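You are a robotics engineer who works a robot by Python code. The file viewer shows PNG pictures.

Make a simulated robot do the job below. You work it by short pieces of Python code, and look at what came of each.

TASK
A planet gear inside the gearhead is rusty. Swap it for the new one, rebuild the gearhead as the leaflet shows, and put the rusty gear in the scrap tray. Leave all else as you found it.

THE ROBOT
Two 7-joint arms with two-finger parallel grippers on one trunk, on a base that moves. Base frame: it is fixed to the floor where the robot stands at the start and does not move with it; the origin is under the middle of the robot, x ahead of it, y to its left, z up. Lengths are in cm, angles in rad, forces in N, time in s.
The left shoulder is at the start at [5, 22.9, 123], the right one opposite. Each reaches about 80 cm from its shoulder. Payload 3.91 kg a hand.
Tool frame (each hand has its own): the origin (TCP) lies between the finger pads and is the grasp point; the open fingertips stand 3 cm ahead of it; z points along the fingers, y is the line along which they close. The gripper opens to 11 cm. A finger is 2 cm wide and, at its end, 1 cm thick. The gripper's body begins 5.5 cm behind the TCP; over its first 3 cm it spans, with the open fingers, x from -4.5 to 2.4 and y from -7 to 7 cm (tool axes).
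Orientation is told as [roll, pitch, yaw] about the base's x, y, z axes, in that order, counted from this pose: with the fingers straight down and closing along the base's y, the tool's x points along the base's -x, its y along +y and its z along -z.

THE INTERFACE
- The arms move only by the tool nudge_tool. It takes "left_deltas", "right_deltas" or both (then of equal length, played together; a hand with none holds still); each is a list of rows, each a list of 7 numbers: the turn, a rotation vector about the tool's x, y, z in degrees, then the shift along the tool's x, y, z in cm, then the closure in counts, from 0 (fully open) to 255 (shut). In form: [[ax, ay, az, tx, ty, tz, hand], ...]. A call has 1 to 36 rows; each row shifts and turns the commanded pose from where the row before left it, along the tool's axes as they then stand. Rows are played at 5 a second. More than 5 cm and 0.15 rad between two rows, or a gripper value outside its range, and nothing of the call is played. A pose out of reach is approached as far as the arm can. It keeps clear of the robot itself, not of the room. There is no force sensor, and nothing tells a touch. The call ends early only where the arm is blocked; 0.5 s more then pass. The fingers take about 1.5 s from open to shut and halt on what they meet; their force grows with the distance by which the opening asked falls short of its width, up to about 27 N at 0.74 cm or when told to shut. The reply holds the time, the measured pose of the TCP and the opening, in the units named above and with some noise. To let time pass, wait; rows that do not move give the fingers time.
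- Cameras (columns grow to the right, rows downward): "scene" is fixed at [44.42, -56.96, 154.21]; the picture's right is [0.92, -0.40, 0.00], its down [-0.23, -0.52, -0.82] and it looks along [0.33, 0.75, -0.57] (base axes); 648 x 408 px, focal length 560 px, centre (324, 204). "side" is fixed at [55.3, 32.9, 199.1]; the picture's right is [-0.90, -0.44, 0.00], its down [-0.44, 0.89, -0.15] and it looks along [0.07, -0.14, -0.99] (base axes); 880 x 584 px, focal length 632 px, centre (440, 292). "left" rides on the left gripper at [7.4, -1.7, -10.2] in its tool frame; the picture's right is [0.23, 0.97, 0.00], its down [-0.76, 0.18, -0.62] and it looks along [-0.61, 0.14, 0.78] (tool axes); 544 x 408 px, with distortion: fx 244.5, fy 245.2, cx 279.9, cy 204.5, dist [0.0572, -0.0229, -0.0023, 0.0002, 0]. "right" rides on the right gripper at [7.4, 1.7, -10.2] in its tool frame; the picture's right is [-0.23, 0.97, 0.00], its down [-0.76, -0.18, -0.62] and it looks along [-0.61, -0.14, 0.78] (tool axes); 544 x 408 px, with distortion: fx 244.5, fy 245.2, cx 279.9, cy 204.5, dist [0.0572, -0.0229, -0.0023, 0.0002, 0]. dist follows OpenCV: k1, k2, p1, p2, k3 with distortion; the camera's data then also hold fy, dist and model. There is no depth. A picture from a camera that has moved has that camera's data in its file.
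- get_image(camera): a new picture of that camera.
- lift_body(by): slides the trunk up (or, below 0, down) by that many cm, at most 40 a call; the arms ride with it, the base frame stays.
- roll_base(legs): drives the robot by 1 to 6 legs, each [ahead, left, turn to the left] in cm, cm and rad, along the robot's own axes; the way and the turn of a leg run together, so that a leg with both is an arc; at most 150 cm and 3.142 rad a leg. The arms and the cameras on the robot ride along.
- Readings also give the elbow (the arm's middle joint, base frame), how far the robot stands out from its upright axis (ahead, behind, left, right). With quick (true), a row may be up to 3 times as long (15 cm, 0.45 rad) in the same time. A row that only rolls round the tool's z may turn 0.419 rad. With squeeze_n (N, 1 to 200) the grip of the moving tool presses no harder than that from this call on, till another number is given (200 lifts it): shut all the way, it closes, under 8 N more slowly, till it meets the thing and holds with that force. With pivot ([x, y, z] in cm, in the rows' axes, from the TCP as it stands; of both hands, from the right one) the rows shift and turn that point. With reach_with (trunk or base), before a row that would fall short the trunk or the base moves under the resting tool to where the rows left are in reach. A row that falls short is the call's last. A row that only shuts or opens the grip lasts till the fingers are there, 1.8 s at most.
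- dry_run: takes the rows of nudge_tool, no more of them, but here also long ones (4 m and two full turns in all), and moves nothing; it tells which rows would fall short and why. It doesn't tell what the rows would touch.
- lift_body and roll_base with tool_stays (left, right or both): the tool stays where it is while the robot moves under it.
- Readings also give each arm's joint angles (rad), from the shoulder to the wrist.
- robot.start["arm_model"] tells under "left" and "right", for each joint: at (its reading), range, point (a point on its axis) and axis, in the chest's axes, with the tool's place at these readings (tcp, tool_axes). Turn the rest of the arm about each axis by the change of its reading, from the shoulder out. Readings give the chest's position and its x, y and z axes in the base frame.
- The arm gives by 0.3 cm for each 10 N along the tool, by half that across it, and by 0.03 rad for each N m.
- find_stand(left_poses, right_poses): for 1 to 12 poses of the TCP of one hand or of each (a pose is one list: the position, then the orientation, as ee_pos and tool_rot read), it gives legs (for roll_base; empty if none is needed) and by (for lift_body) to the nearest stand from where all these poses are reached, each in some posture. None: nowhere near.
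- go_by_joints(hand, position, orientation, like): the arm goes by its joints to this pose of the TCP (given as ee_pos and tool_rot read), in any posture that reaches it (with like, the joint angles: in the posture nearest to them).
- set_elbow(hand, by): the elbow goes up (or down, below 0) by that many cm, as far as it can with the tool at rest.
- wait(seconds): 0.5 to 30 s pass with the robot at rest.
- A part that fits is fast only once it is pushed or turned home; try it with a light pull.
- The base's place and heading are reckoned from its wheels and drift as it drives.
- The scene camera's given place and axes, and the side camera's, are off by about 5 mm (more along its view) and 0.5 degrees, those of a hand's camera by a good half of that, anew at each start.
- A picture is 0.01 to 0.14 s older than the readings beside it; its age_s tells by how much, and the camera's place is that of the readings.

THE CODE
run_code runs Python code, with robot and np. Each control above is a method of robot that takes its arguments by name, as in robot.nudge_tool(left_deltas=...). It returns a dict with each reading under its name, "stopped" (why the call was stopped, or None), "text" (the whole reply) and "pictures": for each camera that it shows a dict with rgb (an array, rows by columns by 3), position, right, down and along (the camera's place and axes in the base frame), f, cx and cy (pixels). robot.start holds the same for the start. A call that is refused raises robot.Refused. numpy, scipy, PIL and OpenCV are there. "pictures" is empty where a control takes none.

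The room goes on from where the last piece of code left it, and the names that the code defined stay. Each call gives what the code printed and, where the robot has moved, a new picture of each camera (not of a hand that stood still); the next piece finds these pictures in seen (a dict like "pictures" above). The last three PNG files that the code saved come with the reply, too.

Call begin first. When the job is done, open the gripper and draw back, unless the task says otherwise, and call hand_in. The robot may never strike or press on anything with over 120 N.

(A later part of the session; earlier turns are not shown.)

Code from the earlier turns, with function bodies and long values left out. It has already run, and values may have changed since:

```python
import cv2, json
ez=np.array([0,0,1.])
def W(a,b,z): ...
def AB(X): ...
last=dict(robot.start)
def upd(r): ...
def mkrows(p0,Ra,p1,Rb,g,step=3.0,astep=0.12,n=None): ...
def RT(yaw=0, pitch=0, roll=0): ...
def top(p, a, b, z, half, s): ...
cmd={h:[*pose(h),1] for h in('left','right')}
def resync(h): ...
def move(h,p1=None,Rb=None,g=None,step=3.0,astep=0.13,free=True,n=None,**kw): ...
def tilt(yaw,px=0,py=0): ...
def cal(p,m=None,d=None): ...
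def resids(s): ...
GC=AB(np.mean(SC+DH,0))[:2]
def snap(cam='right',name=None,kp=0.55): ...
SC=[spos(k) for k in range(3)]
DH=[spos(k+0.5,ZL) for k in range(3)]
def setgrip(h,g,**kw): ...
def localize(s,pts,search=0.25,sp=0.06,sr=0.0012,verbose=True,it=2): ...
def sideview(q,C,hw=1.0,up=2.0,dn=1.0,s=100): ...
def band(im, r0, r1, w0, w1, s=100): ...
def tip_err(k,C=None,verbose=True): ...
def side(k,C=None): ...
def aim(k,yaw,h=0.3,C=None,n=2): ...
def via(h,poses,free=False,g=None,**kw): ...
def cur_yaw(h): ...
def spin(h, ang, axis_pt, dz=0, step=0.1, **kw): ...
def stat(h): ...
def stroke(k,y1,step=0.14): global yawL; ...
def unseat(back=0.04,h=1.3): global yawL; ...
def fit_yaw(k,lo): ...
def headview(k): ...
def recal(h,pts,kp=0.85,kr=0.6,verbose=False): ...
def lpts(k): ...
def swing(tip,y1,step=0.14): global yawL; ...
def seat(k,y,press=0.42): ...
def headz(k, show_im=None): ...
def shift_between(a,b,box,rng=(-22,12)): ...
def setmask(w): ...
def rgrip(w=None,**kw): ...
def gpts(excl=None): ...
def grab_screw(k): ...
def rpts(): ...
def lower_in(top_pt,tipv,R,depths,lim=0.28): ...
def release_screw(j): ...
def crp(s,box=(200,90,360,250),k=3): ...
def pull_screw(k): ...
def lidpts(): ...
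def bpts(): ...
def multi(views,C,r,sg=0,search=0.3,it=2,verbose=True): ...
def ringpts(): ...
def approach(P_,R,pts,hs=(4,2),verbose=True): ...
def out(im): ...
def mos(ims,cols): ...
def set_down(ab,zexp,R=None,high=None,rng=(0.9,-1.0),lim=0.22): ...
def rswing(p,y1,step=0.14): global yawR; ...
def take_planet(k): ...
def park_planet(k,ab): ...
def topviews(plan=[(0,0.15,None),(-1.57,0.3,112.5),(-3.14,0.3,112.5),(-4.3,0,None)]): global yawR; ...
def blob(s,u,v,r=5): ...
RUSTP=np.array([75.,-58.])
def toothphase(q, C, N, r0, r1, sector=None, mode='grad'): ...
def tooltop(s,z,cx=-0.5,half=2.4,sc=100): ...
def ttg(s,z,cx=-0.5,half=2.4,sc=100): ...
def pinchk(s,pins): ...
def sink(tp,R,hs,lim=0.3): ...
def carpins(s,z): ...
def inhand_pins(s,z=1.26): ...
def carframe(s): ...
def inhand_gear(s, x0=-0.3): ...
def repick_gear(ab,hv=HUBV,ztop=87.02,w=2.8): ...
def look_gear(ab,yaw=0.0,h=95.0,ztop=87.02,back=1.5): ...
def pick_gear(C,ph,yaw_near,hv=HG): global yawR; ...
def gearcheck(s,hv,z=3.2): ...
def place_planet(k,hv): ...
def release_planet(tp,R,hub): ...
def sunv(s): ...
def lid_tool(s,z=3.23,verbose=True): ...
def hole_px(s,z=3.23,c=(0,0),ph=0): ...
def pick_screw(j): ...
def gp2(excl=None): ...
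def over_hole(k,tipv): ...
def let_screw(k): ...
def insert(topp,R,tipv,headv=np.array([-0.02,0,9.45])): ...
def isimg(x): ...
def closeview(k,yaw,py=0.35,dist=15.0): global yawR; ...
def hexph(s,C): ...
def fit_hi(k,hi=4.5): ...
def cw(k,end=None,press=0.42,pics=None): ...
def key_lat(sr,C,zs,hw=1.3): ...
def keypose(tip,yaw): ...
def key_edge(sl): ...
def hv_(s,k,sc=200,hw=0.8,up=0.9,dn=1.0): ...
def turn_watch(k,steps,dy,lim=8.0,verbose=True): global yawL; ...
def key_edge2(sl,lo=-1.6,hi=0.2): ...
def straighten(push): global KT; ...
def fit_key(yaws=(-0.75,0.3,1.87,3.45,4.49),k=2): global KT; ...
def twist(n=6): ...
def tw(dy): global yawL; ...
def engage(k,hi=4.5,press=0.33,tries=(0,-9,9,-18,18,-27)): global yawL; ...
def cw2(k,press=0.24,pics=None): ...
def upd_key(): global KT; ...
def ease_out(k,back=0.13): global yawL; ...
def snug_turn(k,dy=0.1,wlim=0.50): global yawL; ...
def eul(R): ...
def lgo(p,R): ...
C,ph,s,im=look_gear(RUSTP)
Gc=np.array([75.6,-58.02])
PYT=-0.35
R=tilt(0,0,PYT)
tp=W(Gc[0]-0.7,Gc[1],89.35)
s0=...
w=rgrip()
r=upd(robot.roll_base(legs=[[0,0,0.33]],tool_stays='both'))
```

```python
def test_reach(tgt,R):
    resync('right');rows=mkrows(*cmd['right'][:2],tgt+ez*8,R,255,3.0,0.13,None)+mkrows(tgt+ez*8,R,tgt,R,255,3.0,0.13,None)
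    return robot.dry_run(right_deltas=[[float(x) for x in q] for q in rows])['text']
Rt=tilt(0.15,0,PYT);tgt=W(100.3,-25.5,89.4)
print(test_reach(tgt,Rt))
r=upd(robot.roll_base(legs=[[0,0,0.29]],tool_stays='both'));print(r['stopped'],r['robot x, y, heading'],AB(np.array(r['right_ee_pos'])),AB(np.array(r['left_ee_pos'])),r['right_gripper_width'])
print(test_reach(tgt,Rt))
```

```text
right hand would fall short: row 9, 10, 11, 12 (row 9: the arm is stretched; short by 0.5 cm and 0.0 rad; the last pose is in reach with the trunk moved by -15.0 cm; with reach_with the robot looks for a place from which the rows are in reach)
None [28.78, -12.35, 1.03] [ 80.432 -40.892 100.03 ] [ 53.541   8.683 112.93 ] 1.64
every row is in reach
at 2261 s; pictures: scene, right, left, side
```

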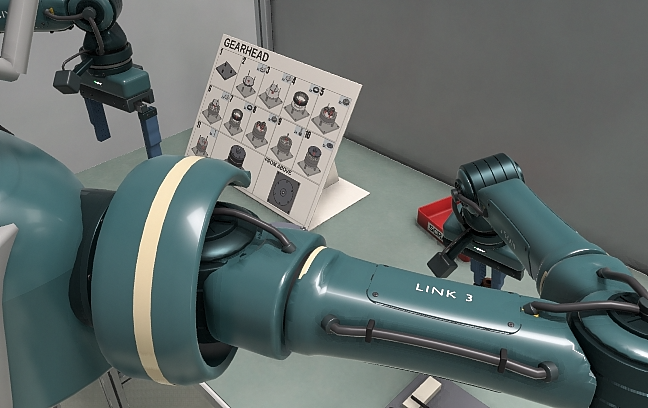

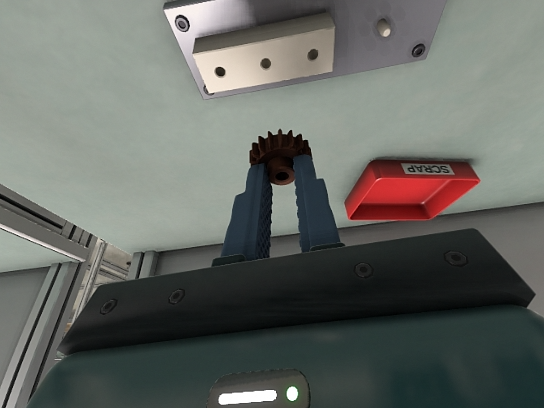

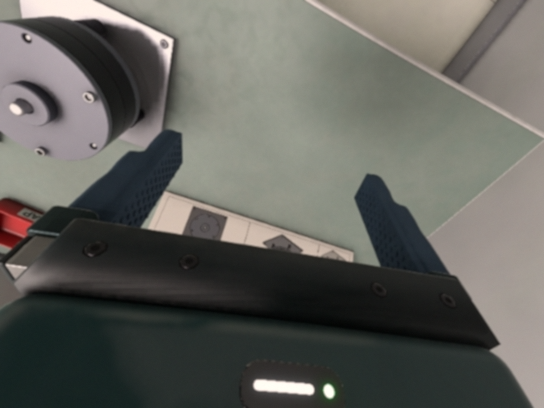

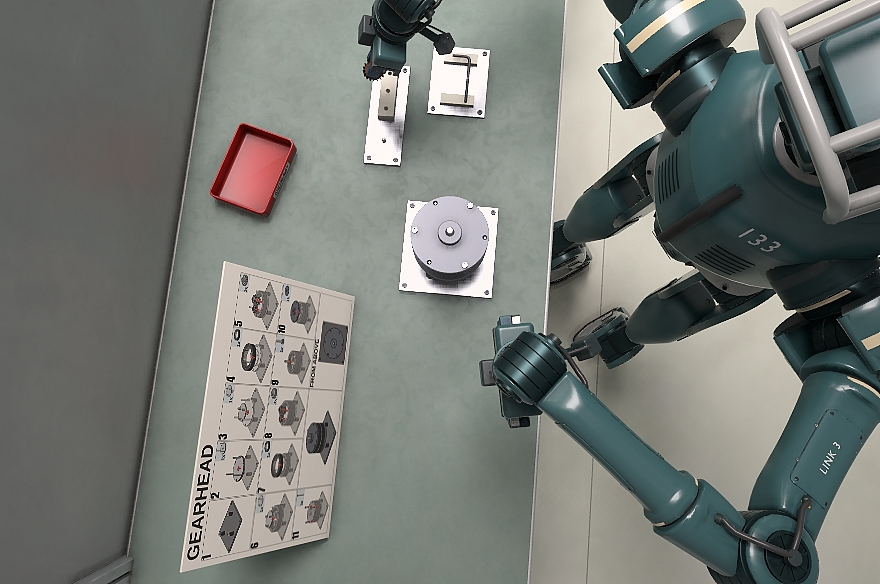

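```python
resync('right');resync('left')
Rt=tilt(0.05,0,PYT);Tab=(100.3,-24.0)
move('right',W(92,-28,99),Rt,free=False,step=2);move('right',W(*Tab,95),Rt,free=False,step=1.5);stat('right');s=snap(kp=0.7)
im=top(cal(s),101,-24,88.3,10,30);cv2.circle(im,(300,300),60,(0,255,0),1);out(im);print(AB(np.array(last['right_elbow'])))
```

```text
yaw 0.050 res [-0.147  0.063  0.15 ] mrad [-0.9 -1.   0.7] w 1.64 q7 -2.391
[ 70.664 -41.872 119.15 ]
at 2265 s; pictures: scene, right, side, o110.png
```

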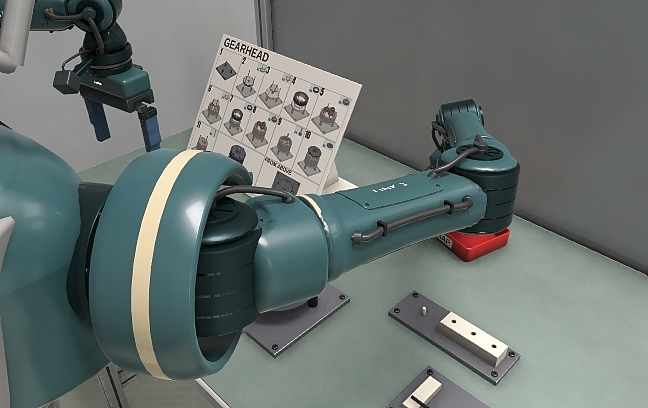

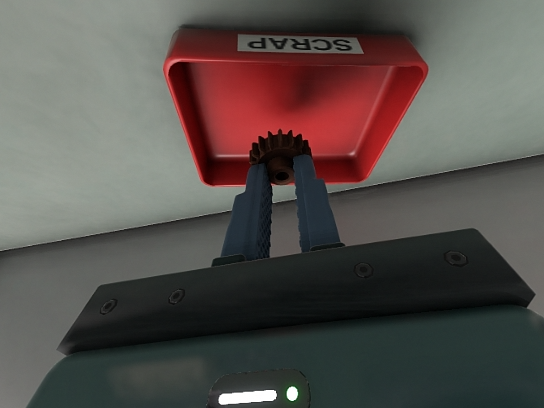

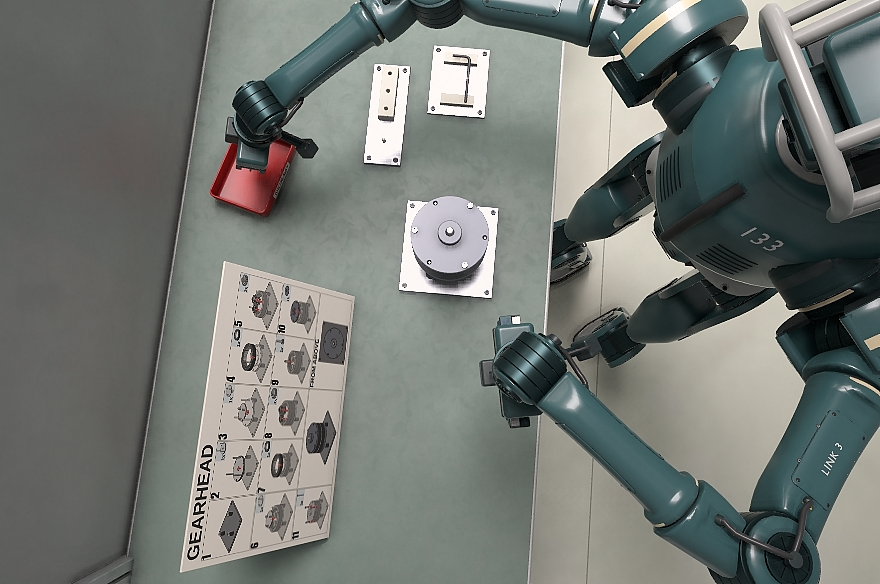

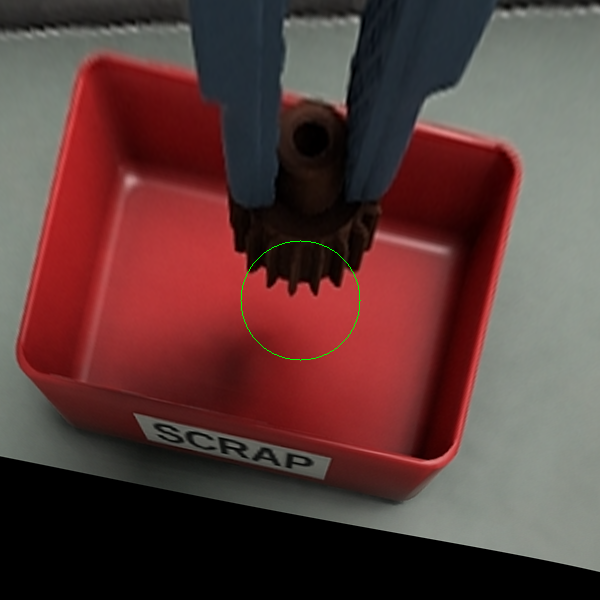

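```python
Tab=(100.7,-23.4)
move('right',W(*Tab,93),Rt,free=False,step=0.8);base=[]
for z in(91.5,90.8,90.3,90.0,89.8,89.6,89.45,89.3,89.15,89.0):
    move('right',W(*Tab,z),Rt,free=False,step=0.4);s=snap();a,b=resids(dict(s,tp=s['cp'],tR=s['cR']));m=(a+b)/2;print(z,np.round(AB(m[:3]),2),last['right_gripper_width']);base.append(m[2])
    if z<90.1 and m[2]-np.median(base[:3])>0.17: break
zc=z+m[2]-np.median(base[:3]);print('contact',zc);out(cv2.resize(s['rgb'][60:260,170:400],(690,600),interpolation=cv2.INTER_CUBIC))
```

```text
91.5 [-0.08 -0.03  0.1 ] 1.64
90.8 [-0.03  0.14 -0.03] 1.64
90.3 [-0.11  0.05  0.04] 1.64
90.0 [-0.1   0.11 -0.02] 1.64
89.8 [-0.11  0.06  0.02] 1.64
89.6 [-0.12  0.06  0.2 ] 1.64
89.45 [-0.1   0.07  0.41] 1.64
contact 89.82212440459722
at 2271 s; pictures: scene, right, side, o111.png
```

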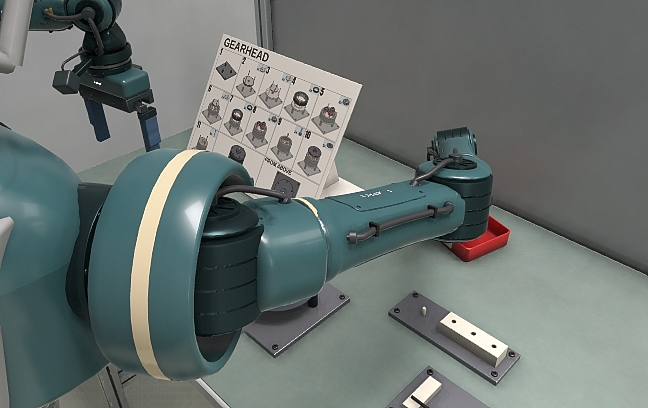

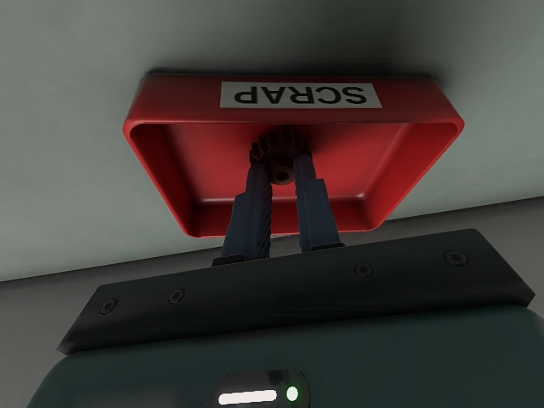

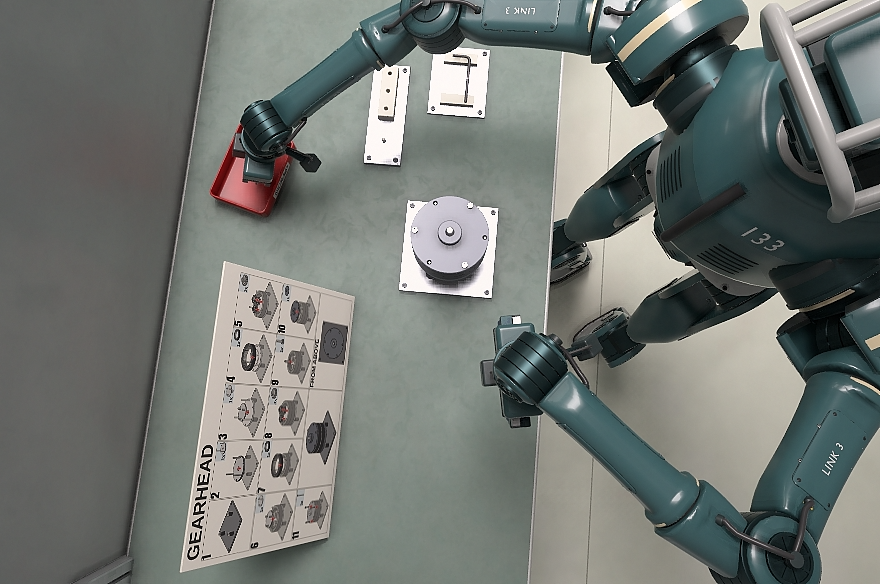

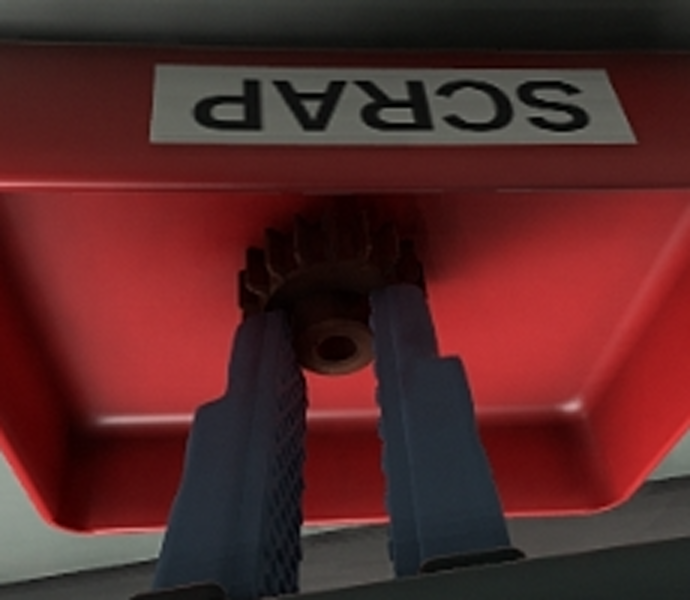

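```python
move('right',W(*Tab,zc-0.02),Rt,free=False);rgrip(3.2)
move('right',W(*Tab,zc+2),Rt,free=False,step=0.6);move('right',W(Tab[0]-1,Tab[1],98),Rt,free=False,step=1.5);rgrip(8);sT=snap()
move('right',W(88,-30,104),tilt(0.05,0,-0.15),free=False,step=2.5);move('right',W(74,-38,108),RT(0),free=False,step=2.5);yawR=0.0
r=upd(robot.roll_base(legs=[[0,0,-0.62]],tool_stays='both'));print(r['stopped'],r['robot x, y, heading'],AB(np.array(r['right_ee_pos'])),AB(np.array(r['left_ee_pos'])))
resync('right');resync('left');out(cv2.resize(sT['rgb'][0:240,130:450],(960,720),interpolation=cv2.INTER_CUBIC))
```

```text
None [28.56, -12.29, 0.39] [ 73.463 -39.266 108.03 ] [ 54.175   7.81  112.96 ]
at 2286 s; pictures: scene, right, left, side, o112.png
```

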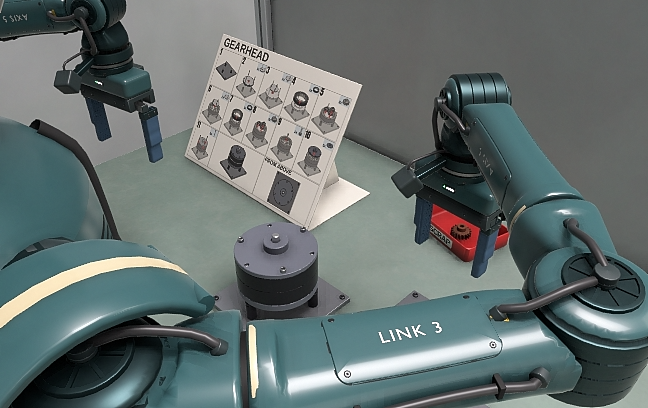

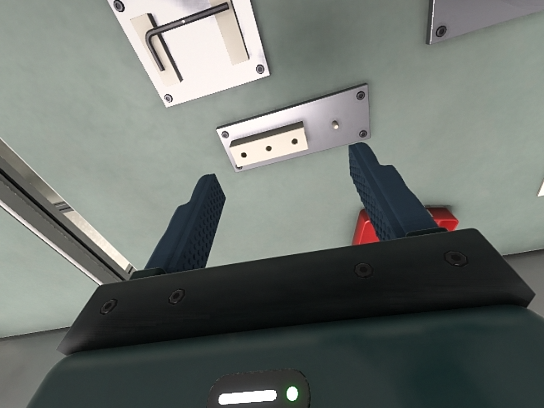

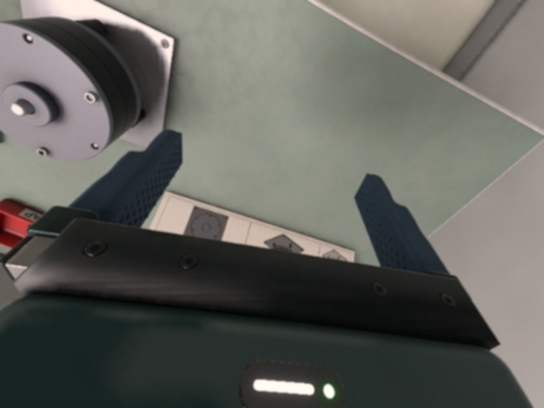

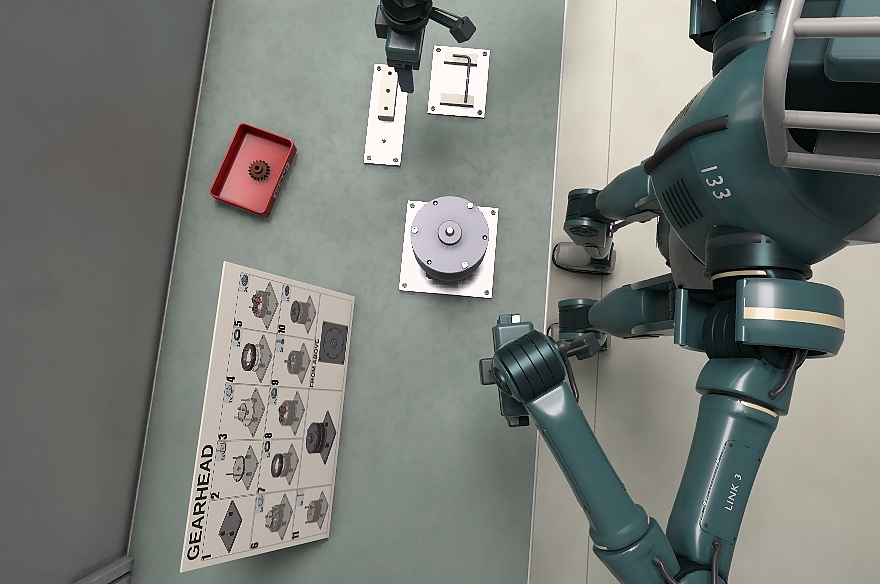

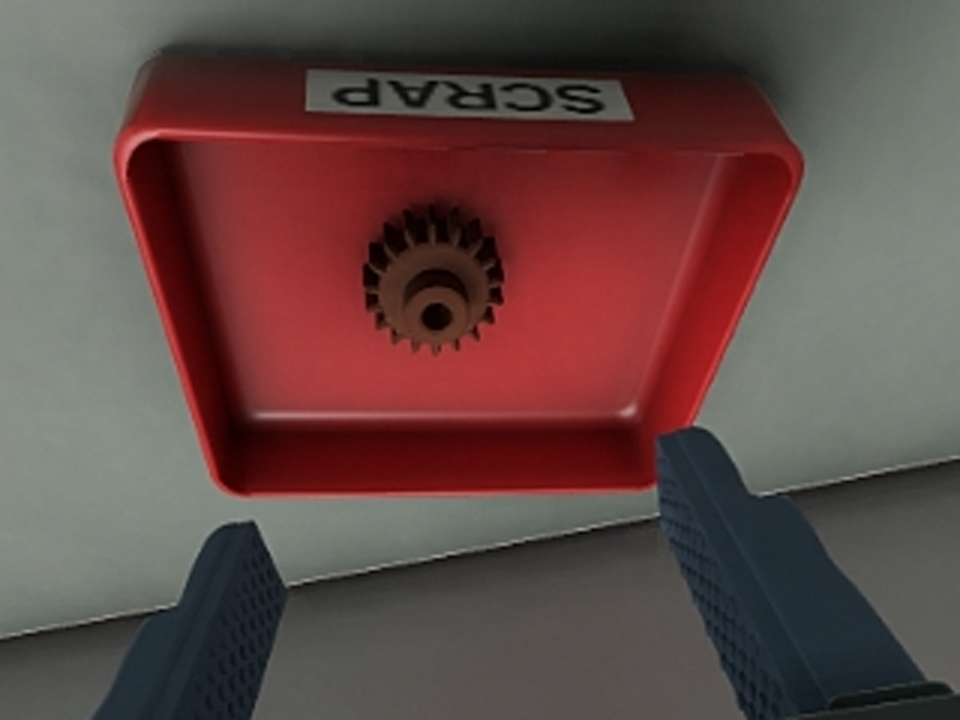

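```python
rgrip(10);U=[]
def fin_pts(): return [(x,0.385,1) for x in DH]+[(SC[j],0.47,0) for j in range(3)]
move('right',W(*GC,108),RT(0),free=False)
for yaw,py in[(0,0.1),(-1.57,0.1),(-3.14,0.1)]:
    move('right',W(*GC,106),tilt(yaw,0,py),astep=0.14,free=False);s=snap(kp=0.8);localize(s,fin_pts(),search=0.5,sp=0.3,sr=0.004,verbose=True);U.append(s);yawR=yaw
for k in range(3): multi(U,SC[k],0.47,sg=0)
for x in DH: multi(U,x,0.385,sg=1)
move('right',W(*GC,110),RT(yawR),free=False);rswing(W(62,-34,112),-1.0);rswing(W(58,-42,112),0.0);setgrip('right',0)
print(last['right_gripper_width'],last['left_gripper_width'],AB(np.array(last['right_ee_pos'])),AB(np.array(last['left_ee_pos'])))
st=robot.start['pictures'];sd=snap('side');sc_=snap('scene')
mos([top(cal(u),*GC,97.3,7.5,30) for u in U],3);mos([st['side']['rgb'],sd['rgb']],2);mos([st['scene']['rgb'],sc_['rgb']],2)
```

```text
loc [ 0.015 -0.061 -0.041] [-0.788  1.467  6.791] [0.2 0.4 0.1 0.2 0.3 0.3]
loc [-0.013 -0.101 -0.122] [-0.769  1.033  6.829] [0.4 0.1 0.  0.2 0.4]
loc [ 0.017 -0.073 -0.093] [0.004 0.837 7.158] [0.3 0.4 0.2 0.5 0.2 0.5]
[ 70.272 -14.013  97.145] [0.01 0.01 0.01]
[61.445 -9.122 97.604] [0.   0.01 0.  ]
[ 61.611 -19.243  97.112] [0.02 0.02 0.01]
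[67.325 -9.038 96.994] [0. 0. 0.]
[ 58.653 -14.252  96.995] [0.   0.02 0.01]
[ 67.5   -19.162  97.003] [0.   0.01 0.  ]
11.01 11.0 [ 57.974 -42.057 111.87 ] [ 54.185   7.806 112.95 ]
at 2302 s; pictures: scene, right, side, o113.png, o114.png, o115.png
```

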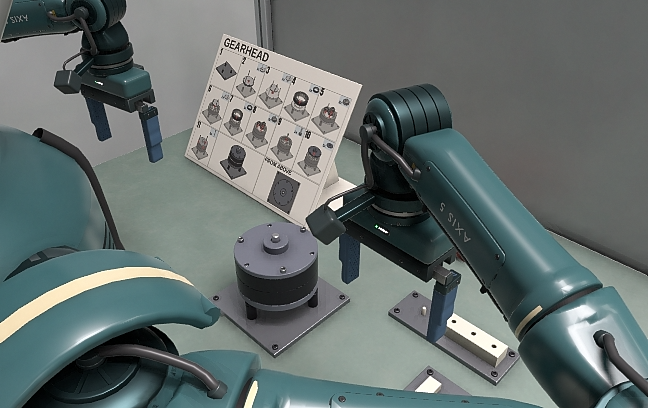

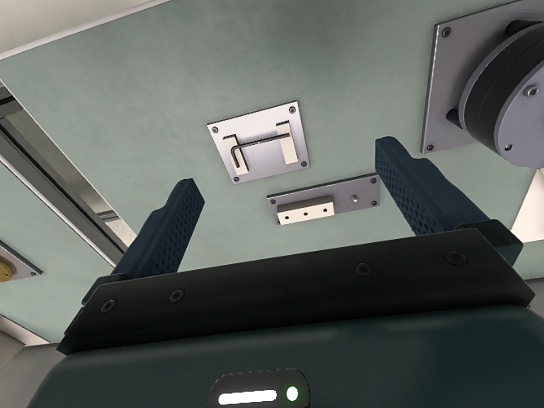

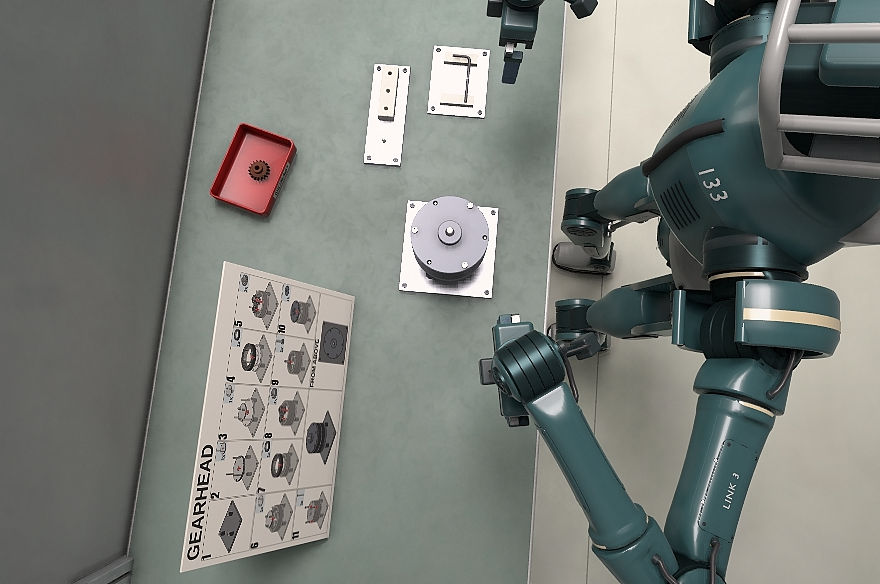

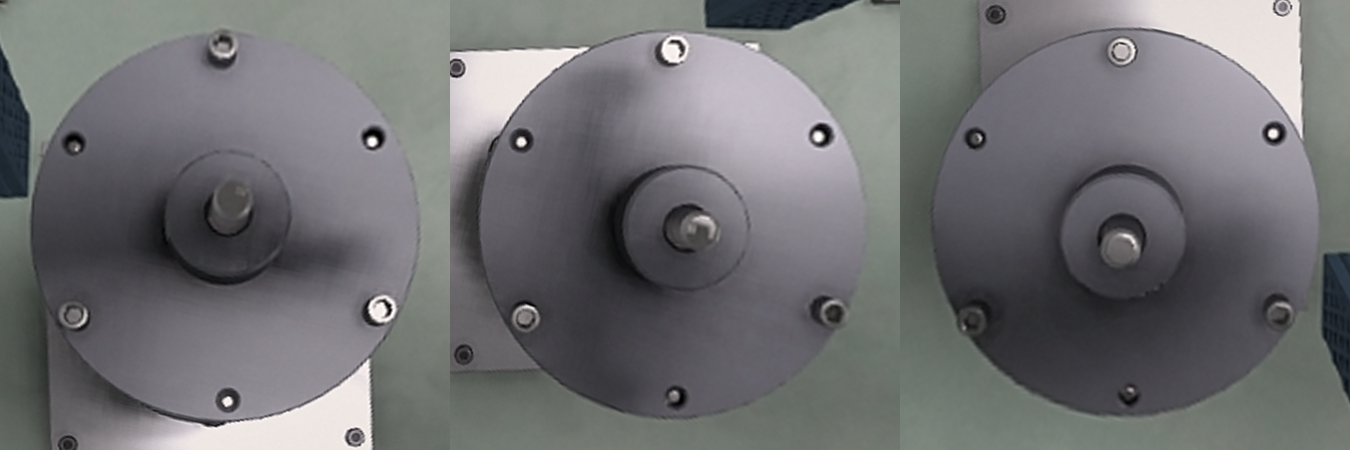

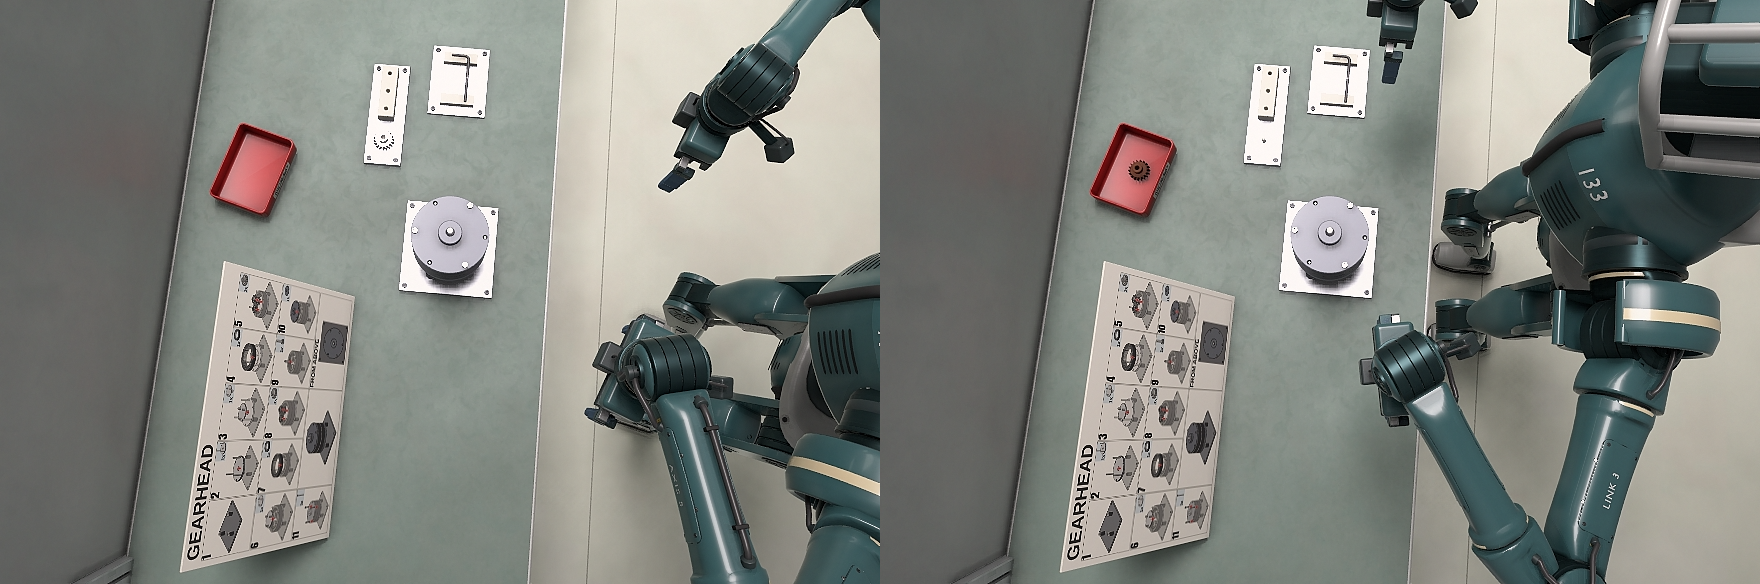

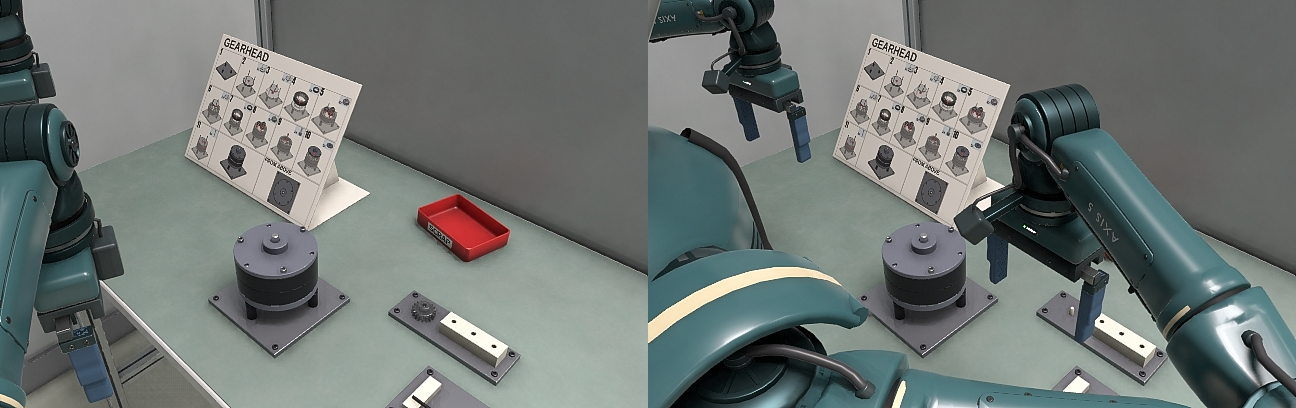

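Request:
hand_in()

```text
Handed in.
```

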